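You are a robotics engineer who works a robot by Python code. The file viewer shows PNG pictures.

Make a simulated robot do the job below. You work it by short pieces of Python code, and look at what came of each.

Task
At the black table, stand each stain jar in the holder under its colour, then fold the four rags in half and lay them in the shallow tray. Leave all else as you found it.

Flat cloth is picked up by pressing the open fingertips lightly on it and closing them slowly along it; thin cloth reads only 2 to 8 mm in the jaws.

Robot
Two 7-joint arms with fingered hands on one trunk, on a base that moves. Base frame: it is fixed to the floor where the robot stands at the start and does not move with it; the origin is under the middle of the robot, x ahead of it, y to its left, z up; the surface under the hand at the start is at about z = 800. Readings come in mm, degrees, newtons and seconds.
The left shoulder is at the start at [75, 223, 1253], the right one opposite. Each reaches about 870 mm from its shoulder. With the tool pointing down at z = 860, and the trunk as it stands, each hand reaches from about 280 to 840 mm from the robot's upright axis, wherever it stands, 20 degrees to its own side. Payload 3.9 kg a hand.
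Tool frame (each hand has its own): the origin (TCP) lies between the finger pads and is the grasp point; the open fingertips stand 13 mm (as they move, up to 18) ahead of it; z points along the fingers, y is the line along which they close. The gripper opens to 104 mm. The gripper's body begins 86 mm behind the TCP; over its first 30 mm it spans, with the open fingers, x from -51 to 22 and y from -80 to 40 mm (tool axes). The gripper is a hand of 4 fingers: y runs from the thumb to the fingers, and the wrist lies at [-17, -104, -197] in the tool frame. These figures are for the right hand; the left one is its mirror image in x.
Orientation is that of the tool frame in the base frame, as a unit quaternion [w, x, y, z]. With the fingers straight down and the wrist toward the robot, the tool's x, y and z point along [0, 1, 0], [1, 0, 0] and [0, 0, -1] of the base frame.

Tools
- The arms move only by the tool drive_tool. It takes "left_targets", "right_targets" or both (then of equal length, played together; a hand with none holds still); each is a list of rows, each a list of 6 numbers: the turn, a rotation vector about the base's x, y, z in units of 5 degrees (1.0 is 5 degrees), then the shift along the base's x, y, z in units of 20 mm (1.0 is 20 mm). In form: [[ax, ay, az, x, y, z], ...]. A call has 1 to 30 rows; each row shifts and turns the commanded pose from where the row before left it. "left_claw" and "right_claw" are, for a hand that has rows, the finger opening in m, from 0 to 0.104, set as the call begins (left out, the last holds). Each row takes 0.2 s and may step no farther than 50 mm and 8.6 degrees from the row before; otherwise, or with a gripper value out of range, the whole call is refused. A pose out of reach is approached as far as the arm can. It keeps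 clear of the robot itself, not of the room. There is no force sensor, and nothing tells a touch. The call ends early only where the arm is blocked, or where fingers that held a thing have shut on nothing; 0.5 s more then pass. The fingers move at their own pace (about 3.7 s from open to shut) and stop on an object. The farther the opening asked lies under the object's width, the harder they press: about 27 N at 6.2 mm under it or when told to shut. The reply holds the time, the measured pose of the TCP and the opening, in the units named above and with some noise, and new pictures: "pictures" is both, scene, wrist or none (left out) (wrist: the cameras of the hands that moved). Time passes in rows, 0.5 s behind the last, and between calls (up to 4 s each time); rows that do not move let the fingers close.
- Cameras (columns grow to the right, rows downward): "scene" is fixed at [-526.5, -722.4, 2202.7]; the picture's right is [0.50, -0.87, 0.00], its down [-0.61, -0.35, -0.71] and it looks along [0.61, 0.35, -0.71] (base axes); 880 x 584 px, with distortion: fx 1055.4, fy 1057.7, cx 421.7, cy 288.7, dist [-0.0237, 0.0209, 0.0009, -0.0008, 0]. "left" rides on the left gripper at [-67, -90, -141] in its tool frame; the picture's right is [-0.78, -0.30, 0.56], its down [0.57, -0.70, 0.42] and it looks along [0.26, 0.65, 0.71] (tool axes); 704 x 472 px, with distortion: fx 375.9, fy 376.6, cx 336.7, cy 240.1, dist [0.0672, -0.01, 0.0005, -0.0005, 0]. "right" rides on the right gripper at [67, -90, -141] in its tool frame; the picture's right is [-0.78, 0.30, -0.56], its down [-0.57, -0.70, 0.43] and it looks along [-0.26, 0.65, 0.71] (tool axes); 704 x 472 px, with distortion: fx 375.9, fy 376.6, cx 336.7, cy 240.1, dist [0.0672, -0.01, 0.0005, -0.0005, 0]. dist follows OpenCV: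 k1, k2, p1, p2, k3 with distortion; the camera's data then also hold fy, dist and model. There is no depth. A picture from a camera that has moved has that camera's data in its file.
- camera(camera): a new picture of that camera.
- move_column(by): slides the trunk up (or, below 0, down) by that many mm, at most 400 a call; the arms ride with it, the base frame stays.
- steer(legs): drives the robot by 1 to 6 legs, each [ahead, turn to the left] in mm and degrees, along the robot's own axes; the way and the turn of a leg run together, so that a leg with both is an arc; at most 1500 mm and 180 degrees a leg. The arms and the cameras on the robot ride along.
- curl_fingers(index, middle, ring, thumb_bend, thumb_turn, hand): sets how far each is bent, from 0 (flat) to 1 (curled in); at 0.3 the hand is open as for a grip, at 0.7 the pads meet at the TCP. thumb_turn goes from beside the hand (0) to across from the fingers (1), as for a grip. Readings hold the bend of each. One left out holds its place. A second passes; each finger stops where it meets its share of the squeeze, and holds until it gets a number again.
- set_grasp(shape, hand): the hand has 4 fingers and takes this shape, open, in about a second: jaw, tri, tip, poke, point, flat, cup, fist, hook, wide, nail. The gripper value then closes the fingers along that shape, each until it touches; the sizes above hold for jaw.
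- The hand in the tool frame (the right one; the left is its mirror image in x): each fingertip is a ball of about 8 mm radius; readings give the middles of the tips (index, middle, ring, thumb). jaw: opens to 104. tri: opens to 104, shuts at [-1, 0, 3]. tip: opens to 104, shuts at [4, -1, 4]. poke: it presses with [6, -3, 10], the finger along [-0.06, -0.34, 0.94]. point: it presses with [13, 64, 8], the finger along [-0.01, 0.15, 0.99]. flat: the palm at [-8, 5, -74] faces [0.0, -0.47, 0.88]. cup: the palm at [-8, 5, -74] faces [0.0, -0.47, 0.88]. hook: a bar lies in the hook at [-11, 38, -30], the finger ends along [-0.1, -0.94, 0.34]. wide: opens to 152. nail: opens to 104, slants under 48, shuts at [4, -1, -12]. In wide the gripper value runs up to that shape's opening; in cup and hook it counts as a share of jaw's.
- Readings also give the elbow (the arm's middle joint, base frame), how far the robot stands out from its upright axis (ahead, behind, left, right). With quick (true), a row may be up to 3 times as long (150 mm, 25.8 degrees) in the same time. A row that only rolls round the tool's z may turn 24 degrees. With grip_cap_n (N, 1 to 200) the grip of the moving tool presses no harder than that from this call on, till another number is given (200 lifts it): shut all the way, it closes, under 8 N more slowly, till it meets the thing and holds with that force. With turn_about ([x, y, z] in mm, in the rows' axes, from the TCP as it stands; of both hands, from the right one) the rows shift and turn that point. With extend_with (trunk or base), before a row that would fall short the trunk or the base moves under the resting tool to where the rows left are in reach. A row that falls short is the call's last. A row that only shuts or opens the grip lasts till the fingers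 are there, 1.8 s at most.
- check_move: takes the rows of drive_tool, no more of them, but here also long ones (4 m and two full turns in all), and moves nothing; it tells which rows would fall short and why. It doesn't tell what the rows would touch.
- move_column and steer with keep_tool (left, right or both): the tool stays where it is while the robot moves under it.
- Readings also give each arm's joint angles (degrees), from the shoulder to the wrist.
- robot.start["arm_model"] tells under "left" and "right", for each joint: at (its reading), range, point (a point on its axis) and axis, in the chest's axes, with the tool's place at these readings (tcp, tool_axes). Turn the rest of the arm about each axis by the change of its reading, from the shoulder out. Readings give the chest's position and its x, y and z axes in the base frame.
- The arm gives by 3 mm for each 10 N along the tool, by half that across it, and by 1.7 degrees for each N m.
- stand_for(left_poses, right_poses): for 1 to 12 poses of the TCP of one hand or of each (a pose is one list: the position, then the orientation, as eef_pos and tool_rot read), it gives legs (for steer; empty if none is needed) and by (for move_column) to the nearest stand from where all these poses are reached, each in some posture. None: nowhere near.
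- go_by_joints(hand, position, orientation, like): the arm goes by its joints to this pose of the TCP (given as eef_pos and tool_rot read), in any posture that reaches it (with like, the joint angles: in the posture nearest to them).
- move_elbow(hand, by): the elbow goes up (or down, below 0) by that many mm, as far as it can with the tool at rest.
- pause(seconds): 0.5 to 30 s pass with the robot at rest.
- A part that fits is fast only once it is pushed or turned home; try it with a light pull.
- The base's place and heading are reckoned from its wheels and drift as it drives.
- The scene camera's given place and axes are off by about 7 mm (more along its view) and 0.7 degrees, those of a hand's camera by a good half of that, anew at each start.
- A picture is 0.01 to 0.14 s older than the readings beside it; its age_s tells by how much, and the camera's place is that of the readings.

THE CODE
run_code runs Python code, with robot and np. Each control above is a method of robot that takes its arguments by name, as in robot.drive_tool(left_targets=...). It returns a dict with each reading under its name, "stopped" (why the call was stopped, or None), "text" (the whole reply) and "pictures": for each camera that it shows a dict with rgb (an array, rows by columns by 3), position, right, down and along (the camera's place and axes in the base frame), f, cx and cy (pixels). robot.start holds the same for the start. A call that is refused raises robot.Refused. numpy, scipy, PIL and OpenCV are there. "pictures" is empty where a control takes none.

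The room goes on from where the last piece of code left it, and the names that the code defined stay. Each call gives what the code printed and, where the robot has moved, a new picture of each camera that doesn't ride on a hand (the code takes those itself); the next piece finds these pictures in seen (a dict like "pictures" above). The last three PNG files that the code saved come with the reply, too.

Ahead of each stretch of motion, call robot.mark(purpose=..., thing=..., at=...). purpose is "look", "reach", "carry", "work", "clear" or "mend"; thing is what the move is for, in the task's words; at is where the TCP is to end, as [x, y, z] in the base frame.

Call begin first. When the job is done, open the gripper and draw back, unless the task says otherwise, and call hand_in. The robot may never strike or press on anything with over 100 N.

Request:
begin()

```text
The code runs in /workdir/runs/start0.
time: 0.0
left_eef_pos: [430.4, 51.8, 1049.7]
left_tool_rot: [-0.002, 0.71, 0.705, -0.001]
left_width: 103.7
left_shape: jaw
left_bend: [0.3, 0.3, 0.3, 0.3, 0.98]
left_fingertips: [[-11.9, 58.6, 2.5], [11.1, 61.0, 4.3], [34.7, 61.1, 0.0], [-0.2, -60.4, 0.8]]
left_joint angles: [13.5, 1.5, -40.2, 134.1, -17.1, -114.7, 34.1]
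left_elbow: [161.2, 208.0, 976.2]
right_eef_pos: [444.5, -414.0, 1055.3]
right_tool_rot: [0.003, 0.705, 0.709, 0.002]
right_width: 103.7
right_shape: jaw
right_bend: [0.3, 0.3, 0.3, 0.3, 0.98]
right_fingertips: [[12.5, 58.6, 3.3], [-10.4, 60.3, 3.9], [-34.9, 58.3, 0.0], [0.3, -59.8, 1.3]]
right_joint angles: [14.8, 138.4, -51.3, 122.9, -30.6, 10.2, 151.4]
right_elbow: [59.9, -432.0, 1455.0]
trunk travel left (down, up): [-706.0, 234.0]
robot x, y, heading: [-0.3, 0.3, 0.3]
stands out: [520.0, 240.0, 290.0, 540.0]
chest position: [0.2, -0.2, 1252.8]
chest axes: [[1.0, 0.0, -0.0001], [0.0, 1.0, 0.0002], [0.0001, -0.0002, 1.0]]
at 0 s; pictures: scene
```

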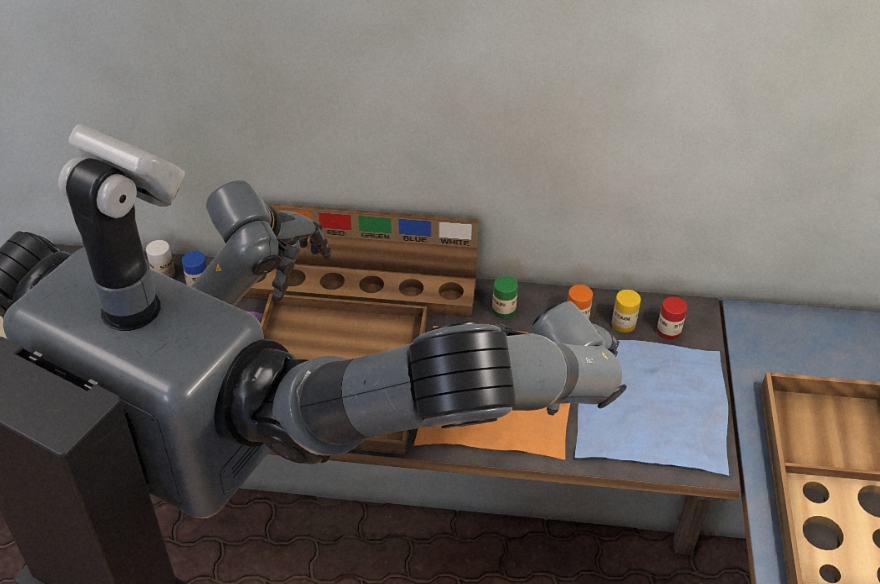

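```python
from PIL import Image
import cv2, json
print(robot.start.keys())
print(json.dumps(robot.start["arm_model"],default=str)[:3500])
def save(p,name,s=1):
    im=Image.fromarray(p['rgb'])
    if s!=1: im=im.resize((int(im.width*s),int(im.height*s)),Image.LANCZOS)
    im.save(name)
P0={}
for c in ['left','right','scene']:
    r=robot.camera(camera=c)
    P0[c]=r['pictures'][c]
    print({k:v for k,v in P0[c].items() if k!='rgb'})
    save(P0[c],c+'.png',2)
```

```text
dict_keys(['stopped', 'text', 'time', 'left_eef_pos', 'left_tool_rot', 'left_width', 'left_shape', 'left_bend', 'left_fingertips', 'left_joint angles', 'left_elbow', 'right_eef_pos', 'right_tool_rot', 'right_width', 'right_shape', 'right_bend', 'right_fingertips', 'right_joint angles', 'right_elbow', 'trunk travel left (down, up)', 'robot x, y, heading', 'stands out', 'chest position', 'chest axes', 'pictures', 'arm_model'])
{"left": {"at": [13.49, 1.53, -40.2, 134.09, -17.07, -114.7, 34.09], "range": [[-66.0, 170.0], [-23.0, 147.0], [-147.0, 147.0], [2.0, 144.0], [-164.0, 164.0], [-115.0, 115.0], [-172.0, 172.0]], "point": [[69.9, 153.7, 0.1], [74.6, 223.1, 0.6], [94.1, 224.7, -83.9], [160.5, 207.8, -276.7], [217.9, 137.7, -208.9], [326.5, 69.5, -6.3], [359.5, 69.3, -50.4]], "axis": [[0.0, -0.9554, -0.2954], [0.9724, -0.0689, 0.223], [-0.2247, -0.0188, 0.9742], [-0.6757, -0.7174, -0.1697], [-0.348, 0.5133, -0.7845], [-0.4551, -0.8241, -0.3373], [-0.5993, 0.0033, 0.8005]], "slides": [false, false, false, false, false, false, false], "tcp": [430.2, 52.2, -203.2], "tool_axes": [[0.0077, 1.0, 0.0017], [1.0, -0.0077, -0.0032], [-0.0031, 0.0017, -1.0]]}, "right": {"at": [14.82, 138.37, -51.34, 122.89, -30.6, 10.23, 151.42], "range": [[-66.0, 170.0], [-23.0, 147.0], [-147.0, 147.0], [2.0, 144.0], [-164.0, 164.0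], [-115.0, 115.0], [-172.0, 172.0]], "point": [[69.9, -153.4, 0.1], [75.1, -222.7, 0.8], [63.6, -280.7, 64.2], [59.9, -432.0, 201.9], [147.9, -466.2, 139.7], [338.4, -430.9, -1.5], [371.9, -430.7, -45.2]], "axis": [[0.0, -0.9553, 0.2957], [-0.9667, -0.0756, -0.2445], [-0.1326, -0.6693, 0.7311], [0.6181, 0.5208, 0.5888], [0.7226, -0.0815, -0.6864], [0.3745, 0.8808, 0.2896], [0.6079, 0.0026, -0.794]], "slides": [false, false, false, false, false, false, false], "tcp": [444.3, -413.7, -197.3], "tool_axes": [[-0.006, 1.0, -0.0013], [1.0, 0.006, 0.0077], [0.0077, -0.0013, -1.0]]}}
{'position': array([ 340.4,  -14.9, 1190.7]), 'right': array([-0.3044, -0.7728, -0.5568]), 'down': array([-0.6981,  0.5787, -0.4216]), 'along': array([ 0.648 ,  0.2604, -0.7157]), 'f': 375.9, 'cx': 336.7, 'cy': 240.1, 'fy': 376.6, 'dist': array([ 0.0672, -0.01  ,  0.0005, -0.0005,  0.    ]), 'model': 'radial', 'age_s': 0.044}
{'position': array([ 352.4, -345.9, 1194.9]), 'right': array([ 0.2966, -0.7731,  0.5608]), 'down': array([-0.695 , -0.5775, -0.4285]), 'along': array([ 0.6551, -0.2626, -0.7085]), 'f': 375.9, 'cx': 336.7, 'cy': 240.1, 'fy': 376.6, 'dist': array([ 0.0672, -0.01  ,  0.0005, -0.0005,  0.    ]), 'model': 'radial', 'age_s': 0.044}
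{'position': array([-526.5, -722.4, 2202.7]), 'right': array([ 0.4985, -0.8669,  0.    ]), 'down': array([-0.6139, -0.353 , -0.7061]), 'along': array([ 0.6121,  0.352 , -0.7081]), 'f': 1055.4, 'cx': 421.7, 'cy': 288.7, 'fy': 1057.7, 'dist': array([-0.0237,  0.0209,  0.0009, -0.0008,  0.    ]), 'model': 'radial', 'age_s': 0.066}
at 0 s; pictures: left.png, right.png, scene.png
```

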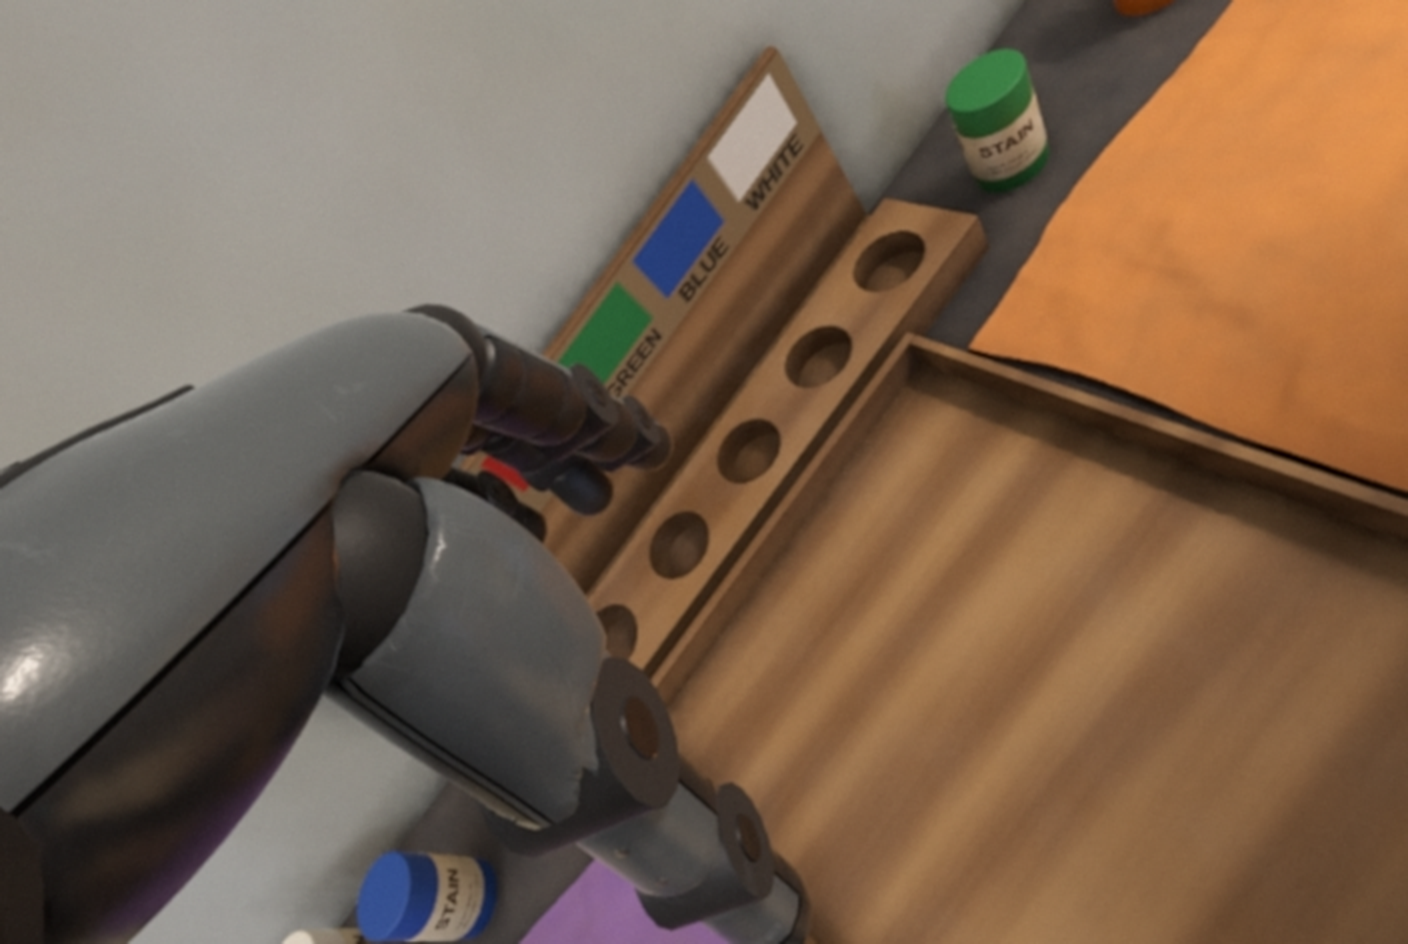

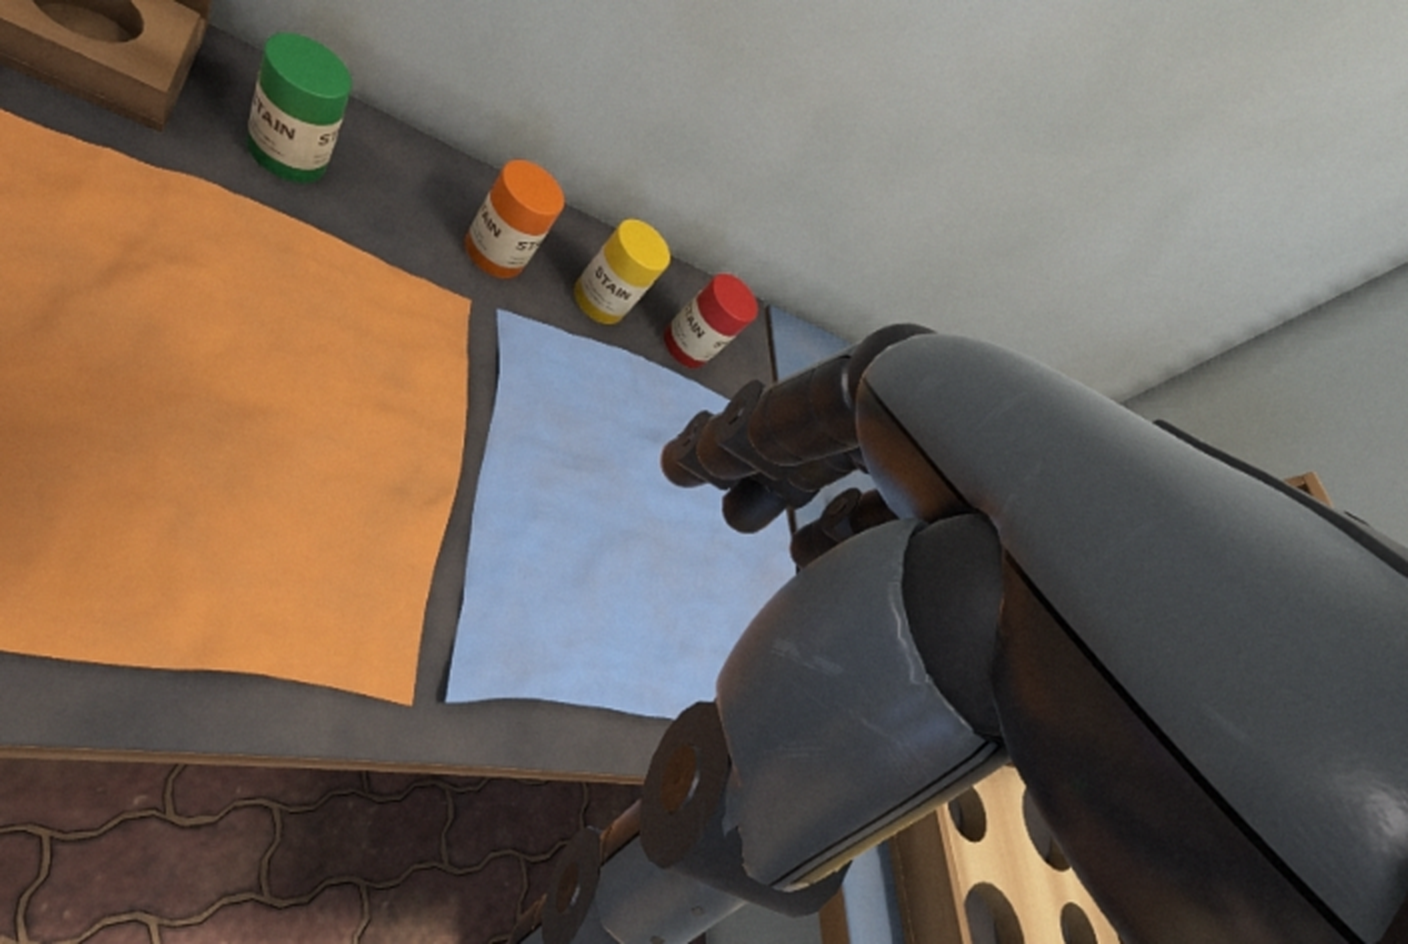

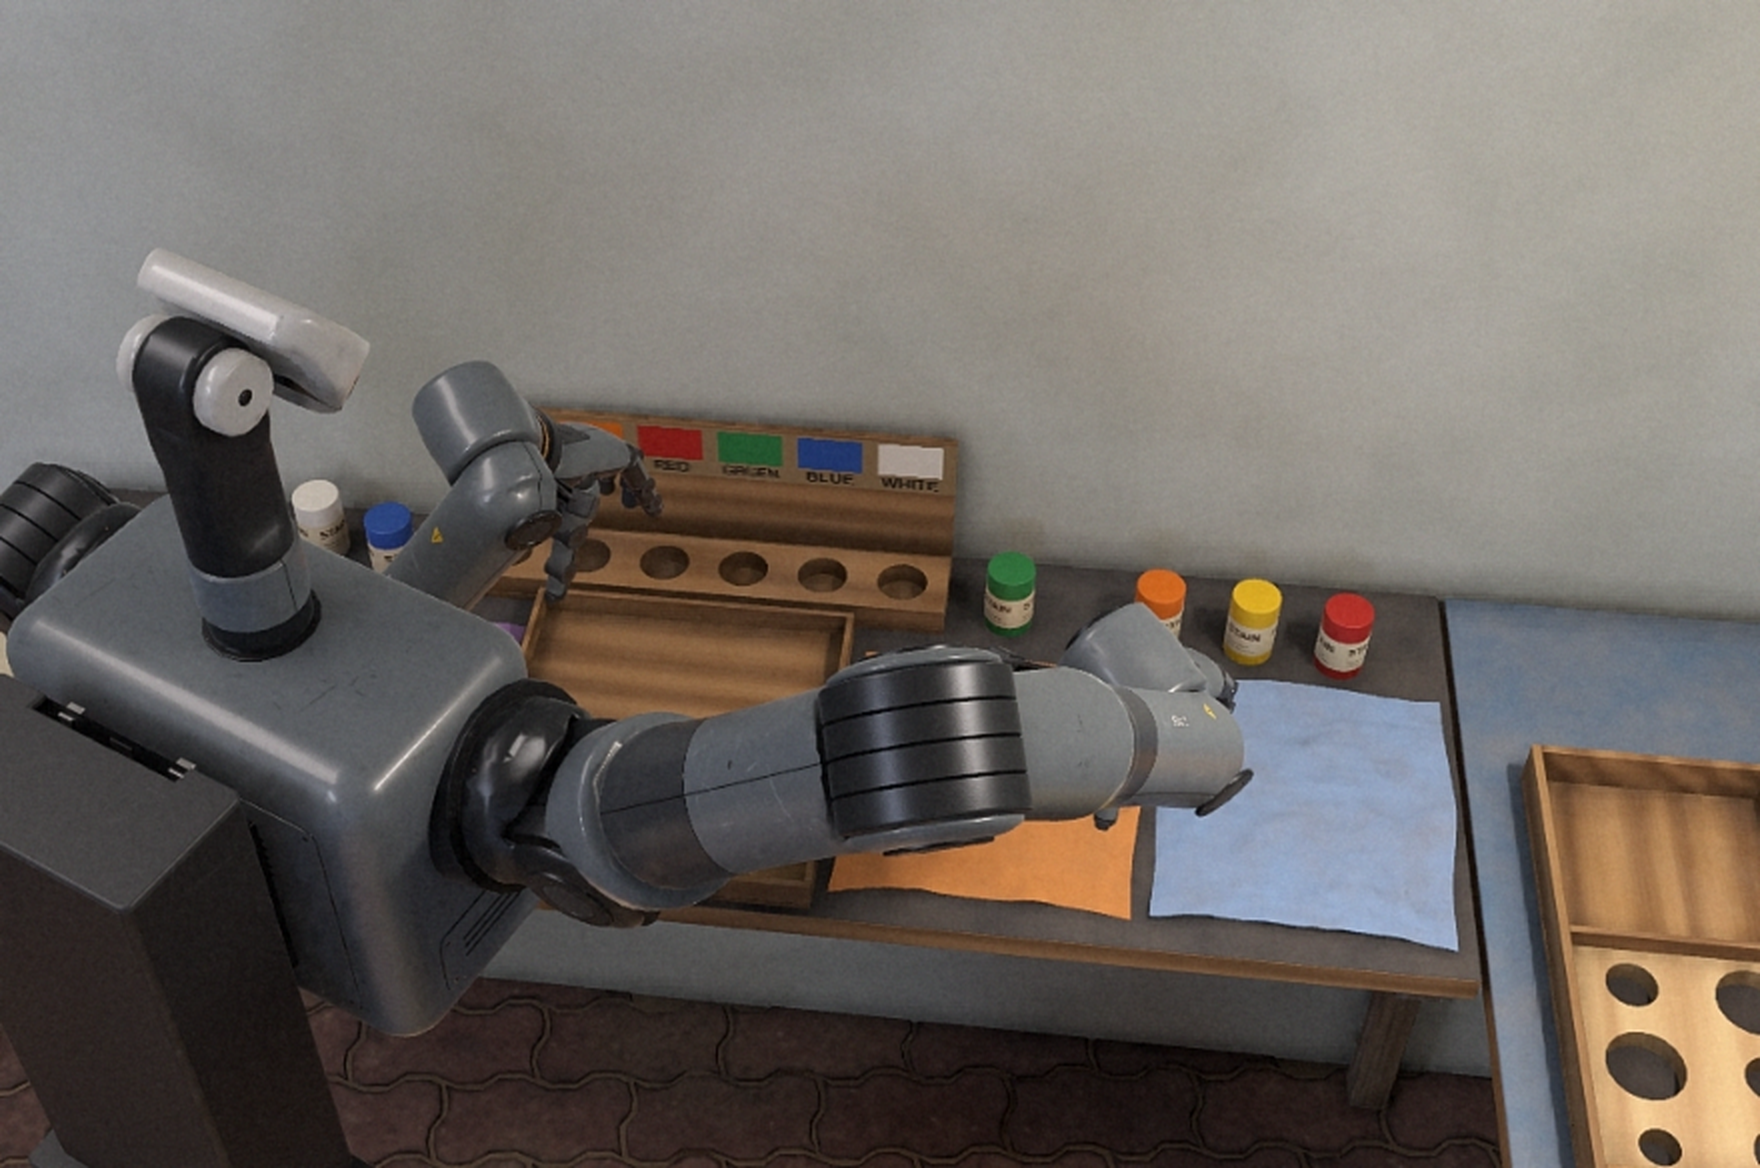

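```python
from scipy.spatial.transform import Rotation as Rot
from PIL import ImageDraw
np.set_printoptions(precision=1,suppress=True,linewidth=160)
def KD(p):
    return np.array([[p['f'],0,p['cx']],[0,p.get('fy',p['f']),p['cy']],[0,0,1.]]),np.array(p['dist'],float)
def Rc(p): return np.array([p['right'],p['down'],p['along']],float)
def ray(p,u,v):
    K,D=KD(p)
    x=cv2.undistortPoints(np.array([[[u,v]]],float),K,D)[0,0]
    d=Rc(p).T@np.array([x[0],x[1],1.]); return np.array(p['position'],float),d/np.linalg.norm(d)
def onz(p,u,v,z):
    o,d=ray(p,u,v); return o+d*(z-o[2])/d[2]
def proj(p,X):
    X=np.atleast_2d(np.array(X,float)); K,D=KD(p)
    c=(X-np.array(p['position']))@Rc(p).T
    x=c[:,0]/c[:,2]; y=c[:,1]/c[:,2]; r2=x*x+y*y
    k=1+D[0]*r2+D[1]*r2*r2+D[4]*r2**3
    xd=x*k+2*D[2]*x*y+D[3]*(r2+2*x*x); yd=y*k+D[2]*(r2+2*y*y)+2*D[3]*x*y
    uv=np.stack([K[0,0]*xd+K[0,2],K[1,1]*yd+K[1,2]],1)
    uv[(c[:,2]<=0)|(r2>2.6)]=-1e4
    return uv
def tri(obs):
    A=np.zeros((3,3));b=np.zeros(3);L=[]
    for p,u,v in obs:
        o,d=ray(p,u,v);M=np.eye(3)-np.outer(d,d);A+=M;b+=M@o;L.append((o,M))
    X=np.linalg.solve(A,b)
    return X,[round(float(np.linalg.norm(M@(X-o))),1) for o,M in L]
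def ortho(p,z,xr,yr,s=1.0,grid=50,name=None):
    # picture: up=+x, left=+y
    xs=np.arange(xr[1],xr[0],-1/s); ys=np.arange(yr[1],yr[0],-1/s)
    Y,X=np.meshgrid(ys,xs); pts=np.stack([X.ravel(),Y.ravel(),np.full(X.size,z)],1)
    uv=proj(p,pts).astype(np.float32)
    im=cv2.remap(p['rgb'],uv[:,0].reshape(X.shape),uv[:,1].reshape(X.shape),cv2.INTER_CUBIC)
    im=Image.fromarray(im); d=ImageDraw.Draw(im,'RGBA')
    if grid:
        for x in range(int(np.ceil(xr[0]/grid))*grid,int(xr[1]),grid):
            r=(xr[1]-x)*s; d.line([(0,r),(im.width,r)],fill=(255,255,255,70)); d.text((2,r),str(x),fill=(255,255,0))
        for y in range(int(np.ceil(yr[0]/grid))*grid,int(yr[1]),grid):
            c=(yr[1]-y)*s; d.line([(c,0),(c,im.height)],fill=(255,255,255,70)); d.text((c+1,2),str(y),fill=(255,255,0))
    if name: im.save(name)
    return im
for c in P0: ortho(P0[c],800,(0,1000),(-1000,900),0.9,100,'o_'+c+'.png')
```

```text
at 0 s; pictures: o_left.png, o_right.png, o_scene.png
```

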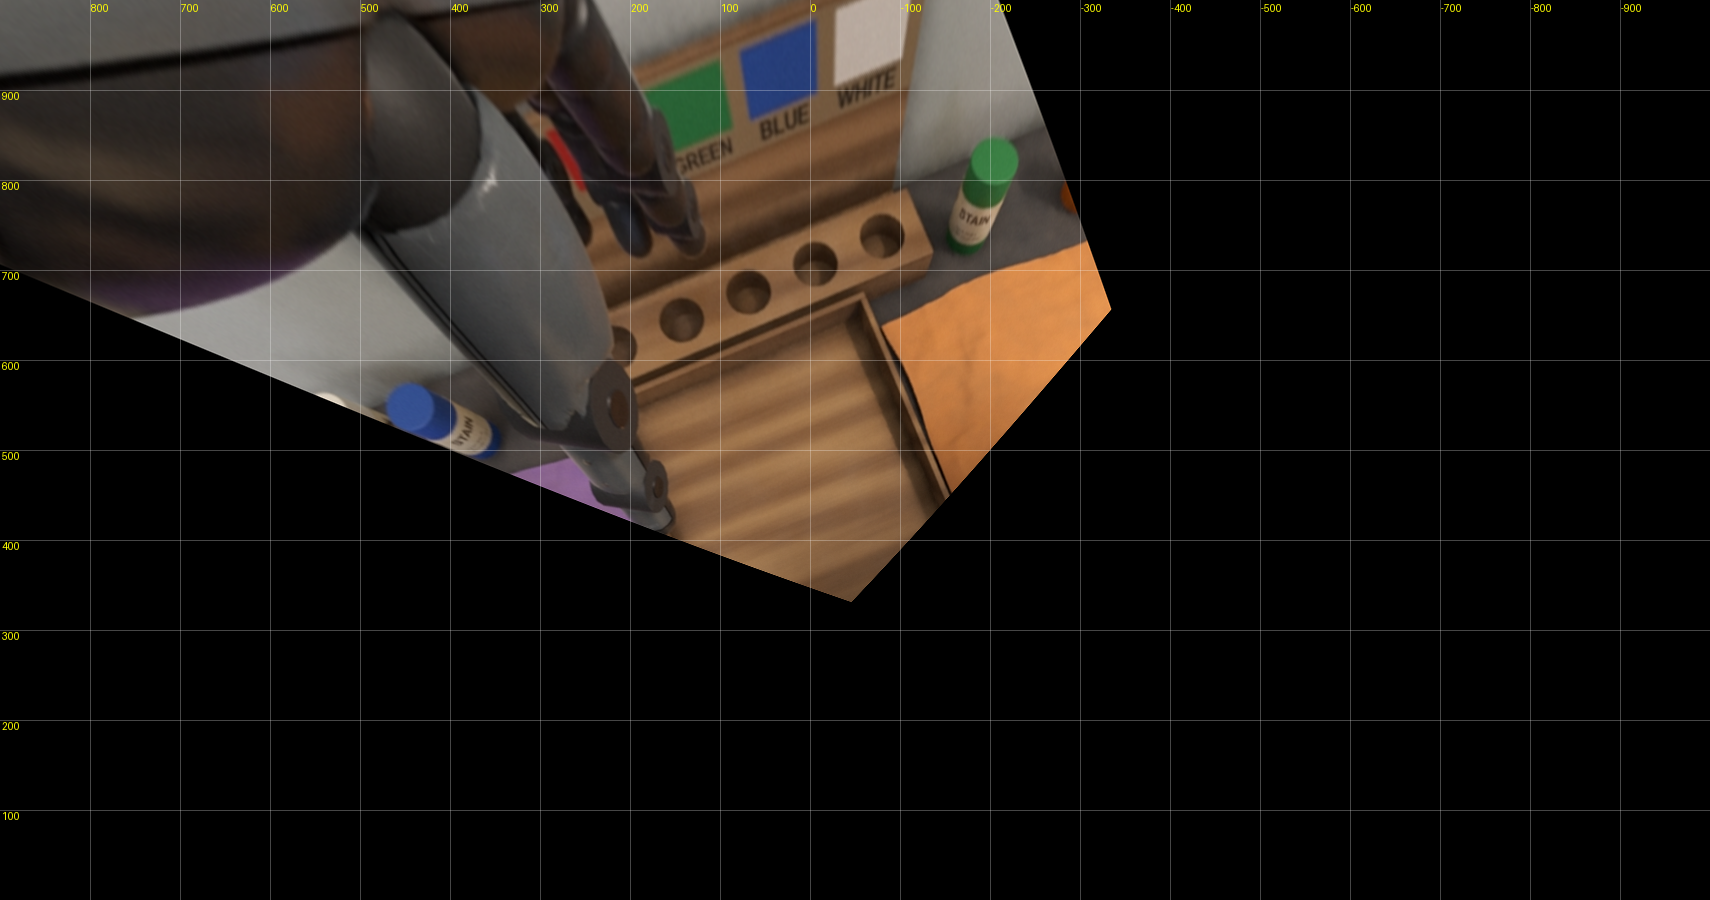

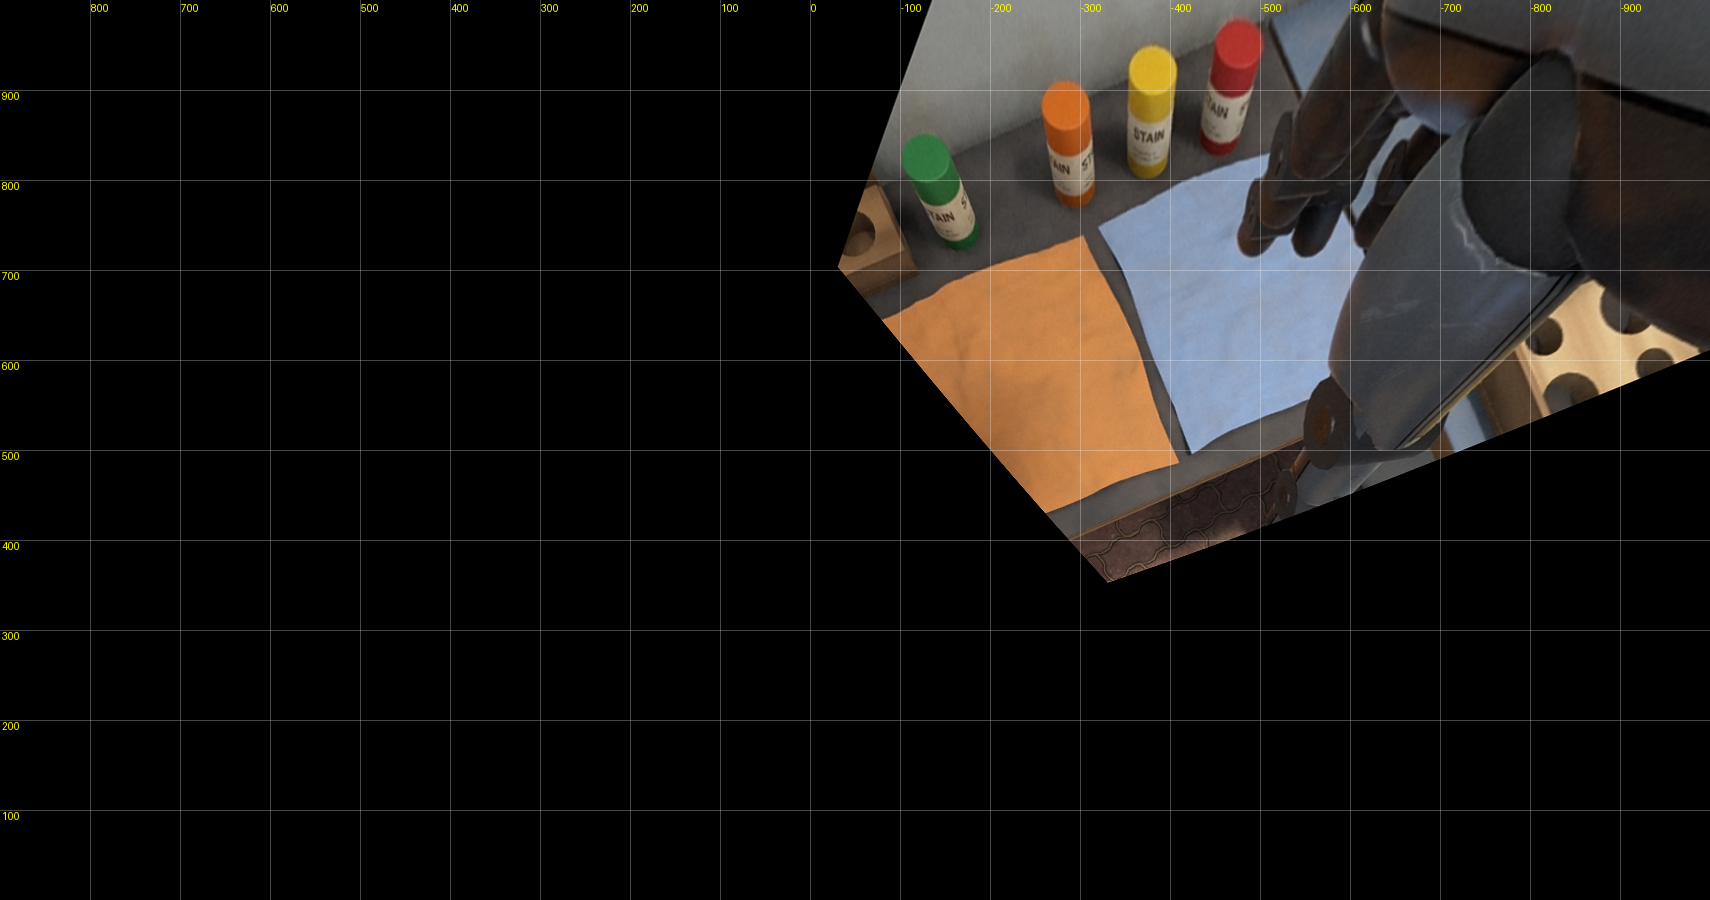

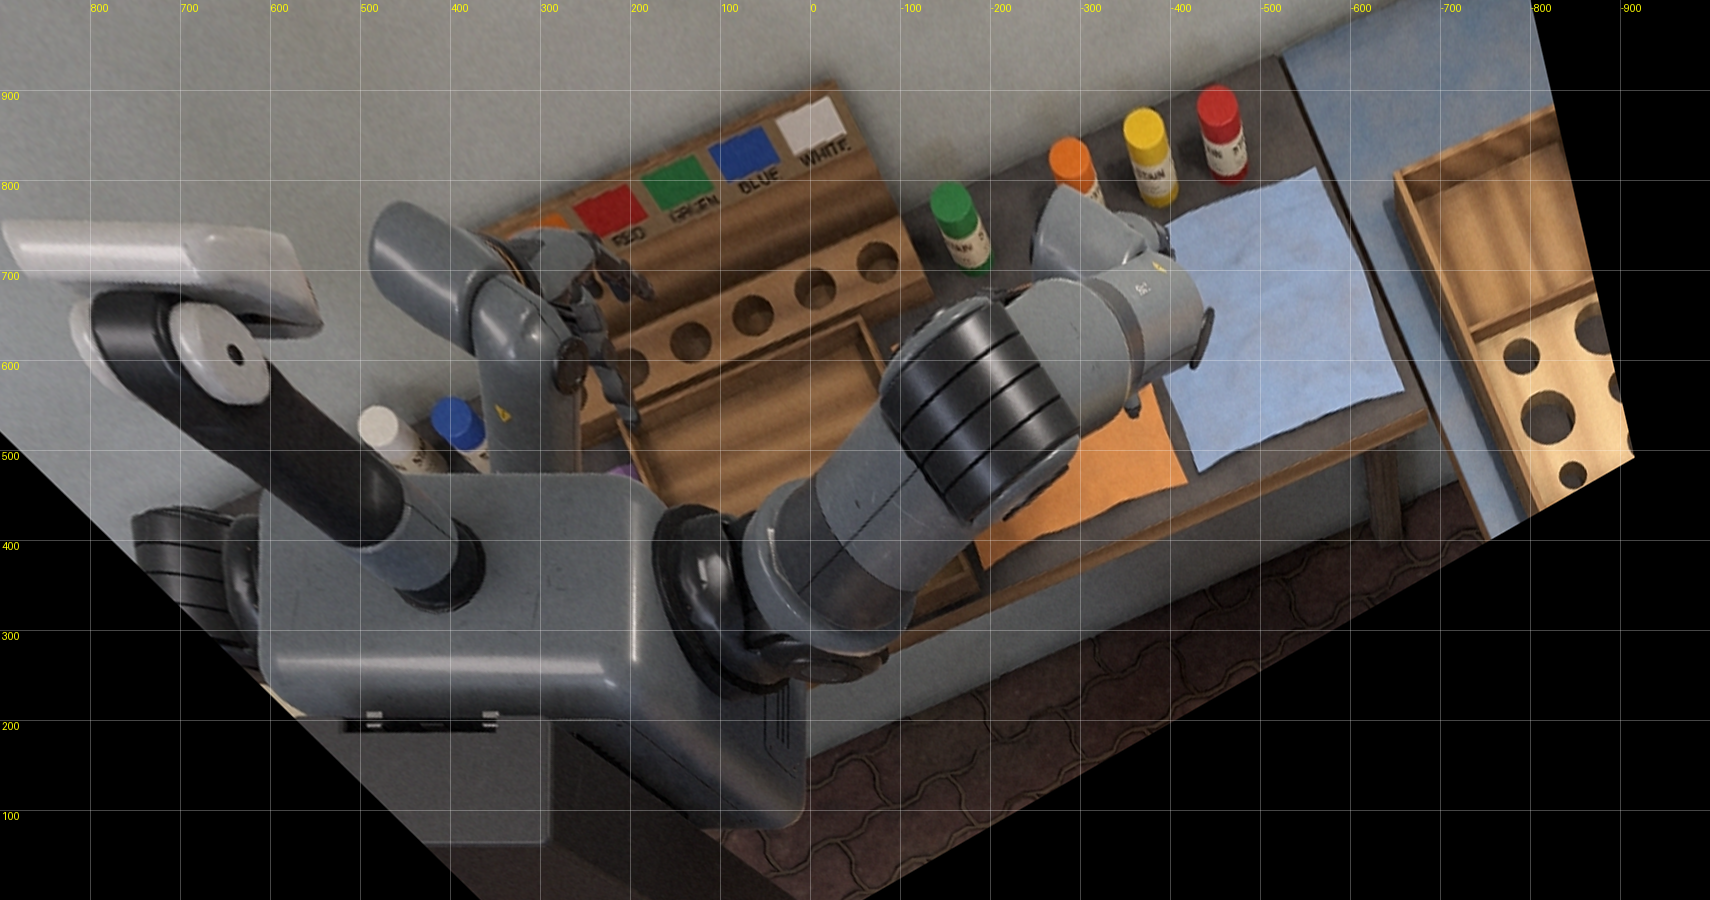

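```python
def crop(p,box,s,name=None,pts=None,lines=None,tick=20):
    u0,v0,u1,v1=box
    im=Image.fromarray(p['rgb']).crop(box).resize((int((u1-u0)*s),int((v1-v0)*s)),Image.BICUBIC)
    d=ImageDraw.Draw(im,'RGBA')
    f=lambda q:((q[0]-u0+0.5)*s,(q[1]-v0+0.5)*s)
    if tick:
        for u in range(int(np.ceil(u0/tick))*tick,u1,tick):
            x=f((u,0))[0]; d.line([(x,0),(x,10)],fill=(255,255,0,255)); d.text((x+2,10),str(u),fill=(255,255,0))
        for v in range(int(np.ceil(v0/tick))*tick,v1,tick):
            y=f((0,v))[1]; d.line([(0,y),(10,y)],fill=(255,255,0,255)); d.text((12,y-4),str(v),fill=(255,255,0))
    for L in (lines or []):
        uv=proj(p,L)
        if (uv>-5000).all(): d.line([f(q) for q in uv],fill=(0,255,255,200),width=1)
    for X in (pts if pts is not None else []):
        x,y=f(proj(p,X)[0]); d.line([(x-5,y),(x+5,y)],fill=(255,0,255)); d.line([(x,y-5),(x,y+5)],fill=(255,0,255))
    if name: im.save(name)
    return im
def circ(c,r,n=48):
    t=np.linspace(0,2*np.pi,n+1); return np.array(c,float)+np.stack([r*np.cos(t),r*np.sin(t),0*t],1)
crop(P0['left'],(340,0,580,220),5,'a.png')
crop(P0['right'],(0,0,400,200),4,'b.png')
crop(P0['scene'],(230,190,560,340),5,'c.png')
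```

```text
at 0 s; pictures: a.png, b.png, c.png
```

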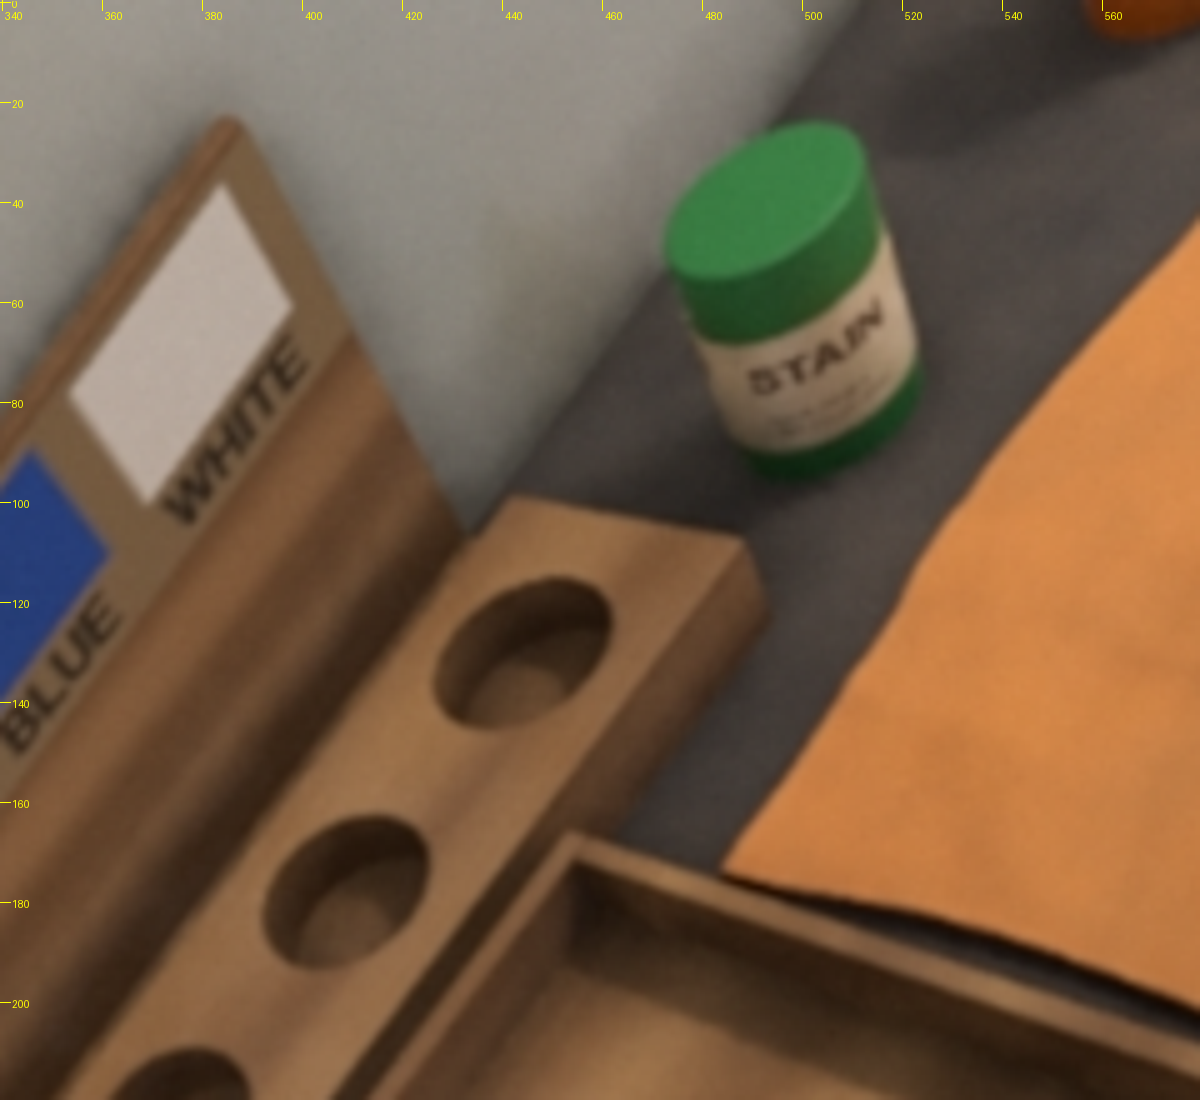

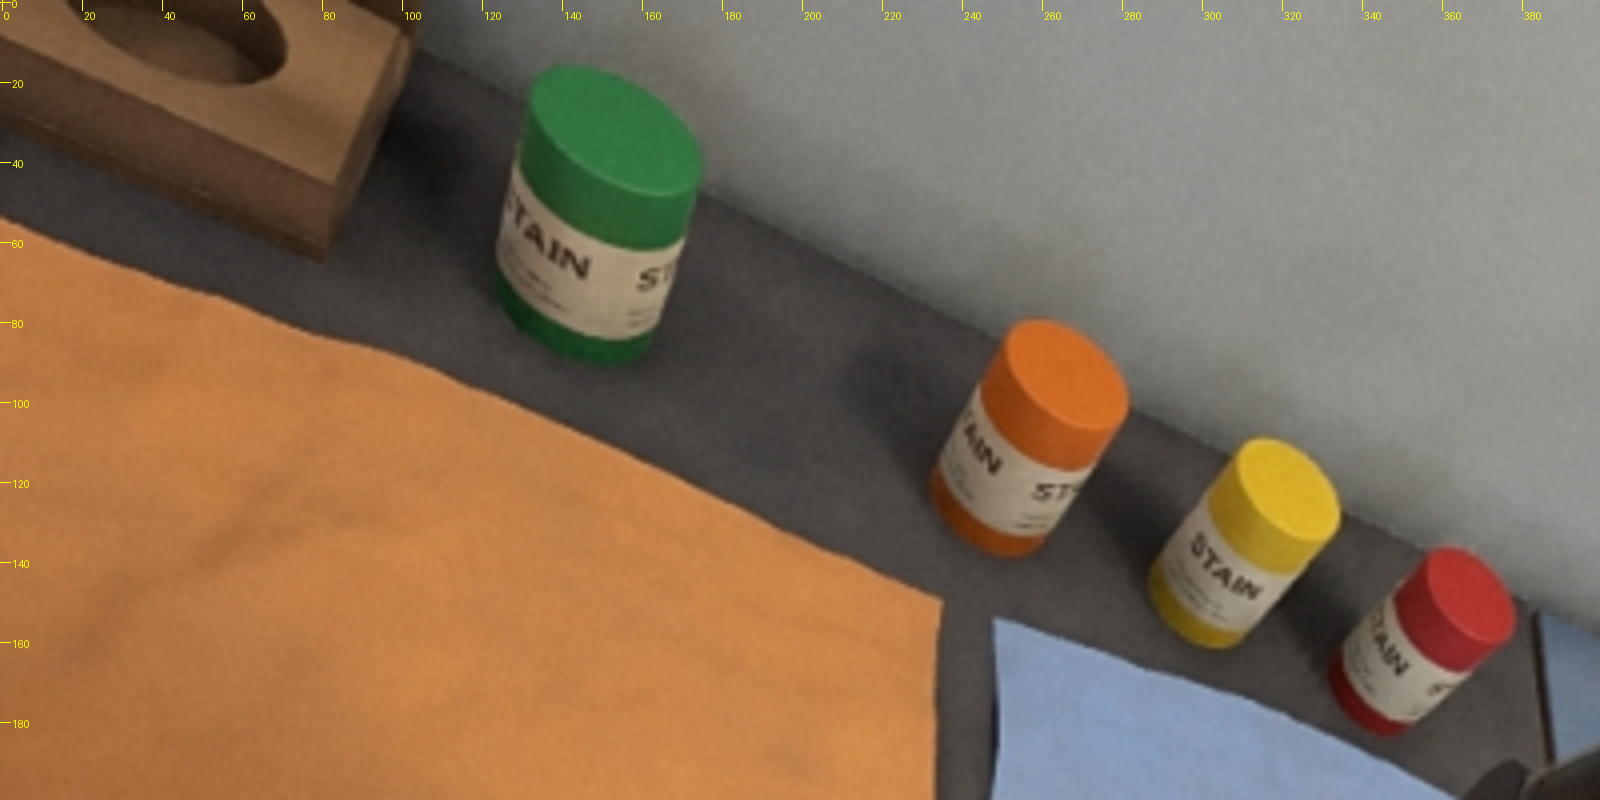

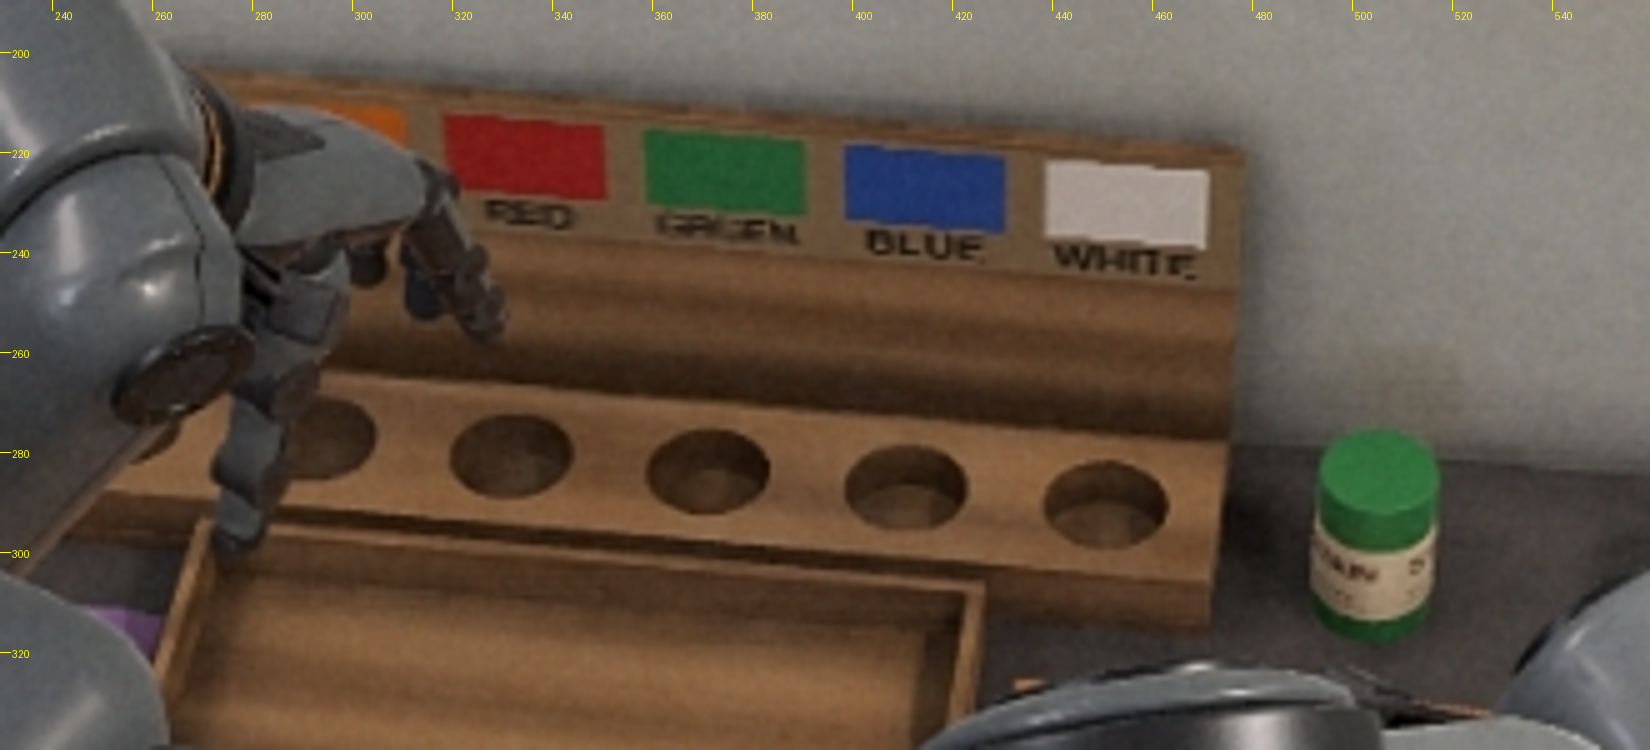

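```python
from scipy.optimize import least_squares
Lc=lambda x,y:('left',340+x/5-.5,y/5-.5)
Rr=lambda x,y:('right',x/4-.5,y/4-.5)
Sc=lambda x,y:('scene',230+x/5-.5,190+y/5-.5)
L2=lambda x,y:('left',x/2-.5,y/2-.5)
R2=lambda x,y:('right',x/2-.5,y/2-.5)
S2=lambda x,y:('scene',x/2-.5,y/2-.5)
F={'green':[Lc(765,199),Rr(616,130),Sc(1379,472)],
'h_tfr':[Lc(744,539),Rr(332,184),Sc(1213,581)],
'h_bfr':[Lc(772,608),Rr(324,265),Sc(1209,634)],
'h_tbr':[Lc(514,494),Rr(403,29),Sc(1229,440)],
'hw':[Lc(522,652),Sc(1106,505)],'hb':[Lc(346,892),Sc(906,488)],
'hg':[L2(749,451),Sc(708,472)],'hr':[L2(679,545),Sc(511,456)],
'board':[Lc(232,115),Sc(1245,152)],
'wTR':[Lc(222,182),Sc(1210,171)],'wBR':[Lc(294,305),Sc(1206,249)],'wBL':[Lc(147,506),Sc(1045,235)],'wTL':[Lc(68,393),Sc(1045,160)],
'trayFR':[Lc(568,829),Sc(986,583)],
'orFL':[Lc(722,872),Sc(1015,679)],
'orange':[Rr(1067,374),S2(1161,587)],'yellow':[Rr(1289,490),S2(1256,596)],'red':[Rr(1470,597),S2(1350,611)],
'orNR':[R2(412,706),S2(1131,919)],'blNL':[R2(445,701),S2(1150,915)],
'blue':[L2(385,898),S2(388,518)]}
for k,v in F.items(): print(k,*tri([(P0[c],u,w) for c,u,w in v]), tri([(P0[c],u,w) for c,u,w in v[:2]])[0] if len(v)==3 else '')
def adj(p,d):
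    q=dict(p); R=Rot.from_rotvec(np.radians(d[3:6])).as_matrix()
    q['position']=np.array(p['position'])+d[:3]
    for k in ['right','down','along']: q[k]=R@np.array(p[k])
    return q
names=list(F); X0=np.array([tri([(P0[c],u,w) for c,u,w in F[k]])[0] for k in names])
cams=['left','right','scene']; sig={'left':[3.5]*3+[.3]*3,'right':[3.5]*3+[.3]*3,'scene':[7]*3+[.6]*3}
def res(x):
    C={c:adj(P0[c],x[6*i:6*i+6]) for i,c in enumerate(cams)}; X=x[18:].reshape(-1,3); r=[]
    for i,c in enumerate(cams): r+=list(x[6*i:6*i+6]/sig[c])
    for j,k in enumerate(names):
        for c,u,v in F[k]: r+=list((proj(C[c],X[j])[0]-[u,v])/0.5)
    g=lambda k:X[names.index(k)]
    for k in ['orange','yellow','red','blue']: r.append((g(k)[2]-g('green')[2])/0.5)
    for k in ['hw','hb','hg','hr','h_tbr']: r.append((g(k)[2]-g('h_tfr')[2])/0.5)
    for k in ['orFL','orNR','blNL']: r.append((g(k)[2]-3-g('h_bfr')[2])/2)
    return np.array(r)
s=least_squares(res,np.r_[np.zeros(18),X0.ravel()],loss='soft_l1')
print(np.round(s.x[:18].reshape(3,6),2).tolist(),s.cost)
C0={c:adj(P0[c],s.x[6*i:6*i+6]) for i,c in enumerate(cams)}
XF=dict(zip(names,s.x[18:].reshape(-1,3)))
d=XF['hr']-XF['hw']; TH=np.degrees(np.arctan2(-d[0],d[1])); print(TH,np.linalg.norm(d)/3)
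RT=Rot.from_euler('z',TH,degrees=True).as_matrix()
for k in names: print(k,XF[k],RT.T@XF[k])
```

```text
green [ 727.7 -173.2  870. ] [5.6, 8.8, 14.2] [ 731.2 -169.6  875.3]
h_tfr [ 686.8 -129.3  827.7] [5.4, 9.0, 14.2] [ 688.5 -126.2  835.1]
h_bfr [ 687.3 -129.3  799.7] [6.5, 8.3, 14.5] [ 688.6 -126.7  808.2]
h_tbr [ 748.7 -102.5  831.8] [4.9, 8.2, 12.9] [752.5 -99.2 836.1]
hw [707.  -77.8 817. ] [9.8, 9.8] 
hb [680.8  -7.3 813.1] [9.7, 9.7] 
hg [659.   65.8 803.8] [9.7, 9.7] 
hr [660.2 156.4 764.7] [9.2, 9.2] 
board [773.3 -91.6 945.5] [8.8, 8.8] 
wTR [765.  -81.9 939.2] [9.4, 9.4] 
wBR [765.6 -82.2 901.4] [9.7, 9.7] 
wBL [741.7 -27.4 902.2] [9.7, 9.7] 
wTL [737.3 -28.2 942.3] [9.7, 9.7] 
trayFR [655.  -57.5 810.6] [9.6, 9.6] 
orFL [638.8 -79.7 783.8] [8.5, 8.5] 
orange [ 735.9 -308.4  900.9] [11.0, 11.0] 
yellow [ 791.8 -380.   879. ] [11.5, 11.5] 
red [ 828.1 -457.6  868.4] [11.8, 11.8] 
orNR [ 496.8 -413.5  760.2] [3.9, 3.9] 
blNL [ 505.2 -426.9  765.7] [4.5, 4.5] 
blue [504.7 361.2 859.1] [10.6, 10.6] 
[[-0.85, 0.5, 1.21, -0.09, -0.08, 0.17], [0.21, -0.87, -1.84, -0.01, 0.08, -0.21], [2.61, 1.42, 2.02, 0.26, -0.45, 0.01]] 8.335149080262616
23.111068253111533 74.54345822196663
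green [ 735.5 -170.6  871.8] [ 609.5 -445.6  871.8]
h_tfr [ 692.4 -126.9  831.2] [ 587.  -388.5  831.2]
h_bfr [ 692.5 -127.   803.4] [ 587.1 -388.6  803.4]
h_tbr [758.5 -99.1 831.3] [ 658.7 -388.8  831.3]
hw [707.9 -74.3 831.2] [ 622.  -346.2  831.2]
hb [678.4  -5.5 831.2] [ 621.8 -271.3  831.2]
hg [649.1  62.8 831.2] [ 621.6 -197.   831.2]
hr [620.1 131.4 831.2] [ 622.  -122.5  831.2]
board [784.7 -87.  950.1] [ 687.6 -388.   950.1]
wTR [776.5 -77.1 943.9] [ 683.9 -375.7  943.9]
wBR [775.  -77.6 907.5] [ 682.4 -375.5  907.5]
wBL [753.1 -21.9 906.4] [ 684.1 -315.8  906.4]
wTL [751.7 -22.2 944.7] [ 682.7 -315.4  944.7]
trayFR [652.  -55.1 830.1] [ 578.  -306.6  830.1]
orFL [633.9 -77.1 806.1] [ 552.8 -319.7  806.1]
orange [ 782.4 -297.2  871.8] [ 602.9 -580.4  871.8]
yellow [ 813.6 -376.2  871.8] [ 600.6 -665.4  871.8]
red [ 837.4 -455.1  871.7] [ 591.6 -747.3  871.7]
orNR [ 483.2 -410.2  805.3] [ 283.5 -567.   805.3]
blNL [ 492.6 -422.8  807.2] [ 287.1 -582.3  807.2]
blue [507.3 360.8 871.8] [608.2 132.7 871.8]
at 0 s; pictures: none, as the robot has not moved
```

```python
def T2B(v): return RT@np.array(v,float)
def B2T(v): return RT.T@np.array(v,float)
def inT(p):
    q=dict(p)
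    for k in ['position','right','down','along']: q[k]=RT.T@np.array(p[k],float)
    return q
ims=[ortho(inT(C0[c]),805,(200,750),(-900,550),1.1,50) for c in cams]
im=Image.new('RGB',(ims[0].width,ims[0].height*3))
for i,m in enumerate(ims): im.paste(m,(0,i*m.height))
im.save('a.png')
ortho(inT(C0['left']),831.2,(560,700),(-420,0),4,10,'b.png')
ortho(inT(C0['right']),871.8,(540,660),(-800,-400),4,10,'c.png')
```

```text
at 0 s; pictures: a.png, b.png, c.png
```

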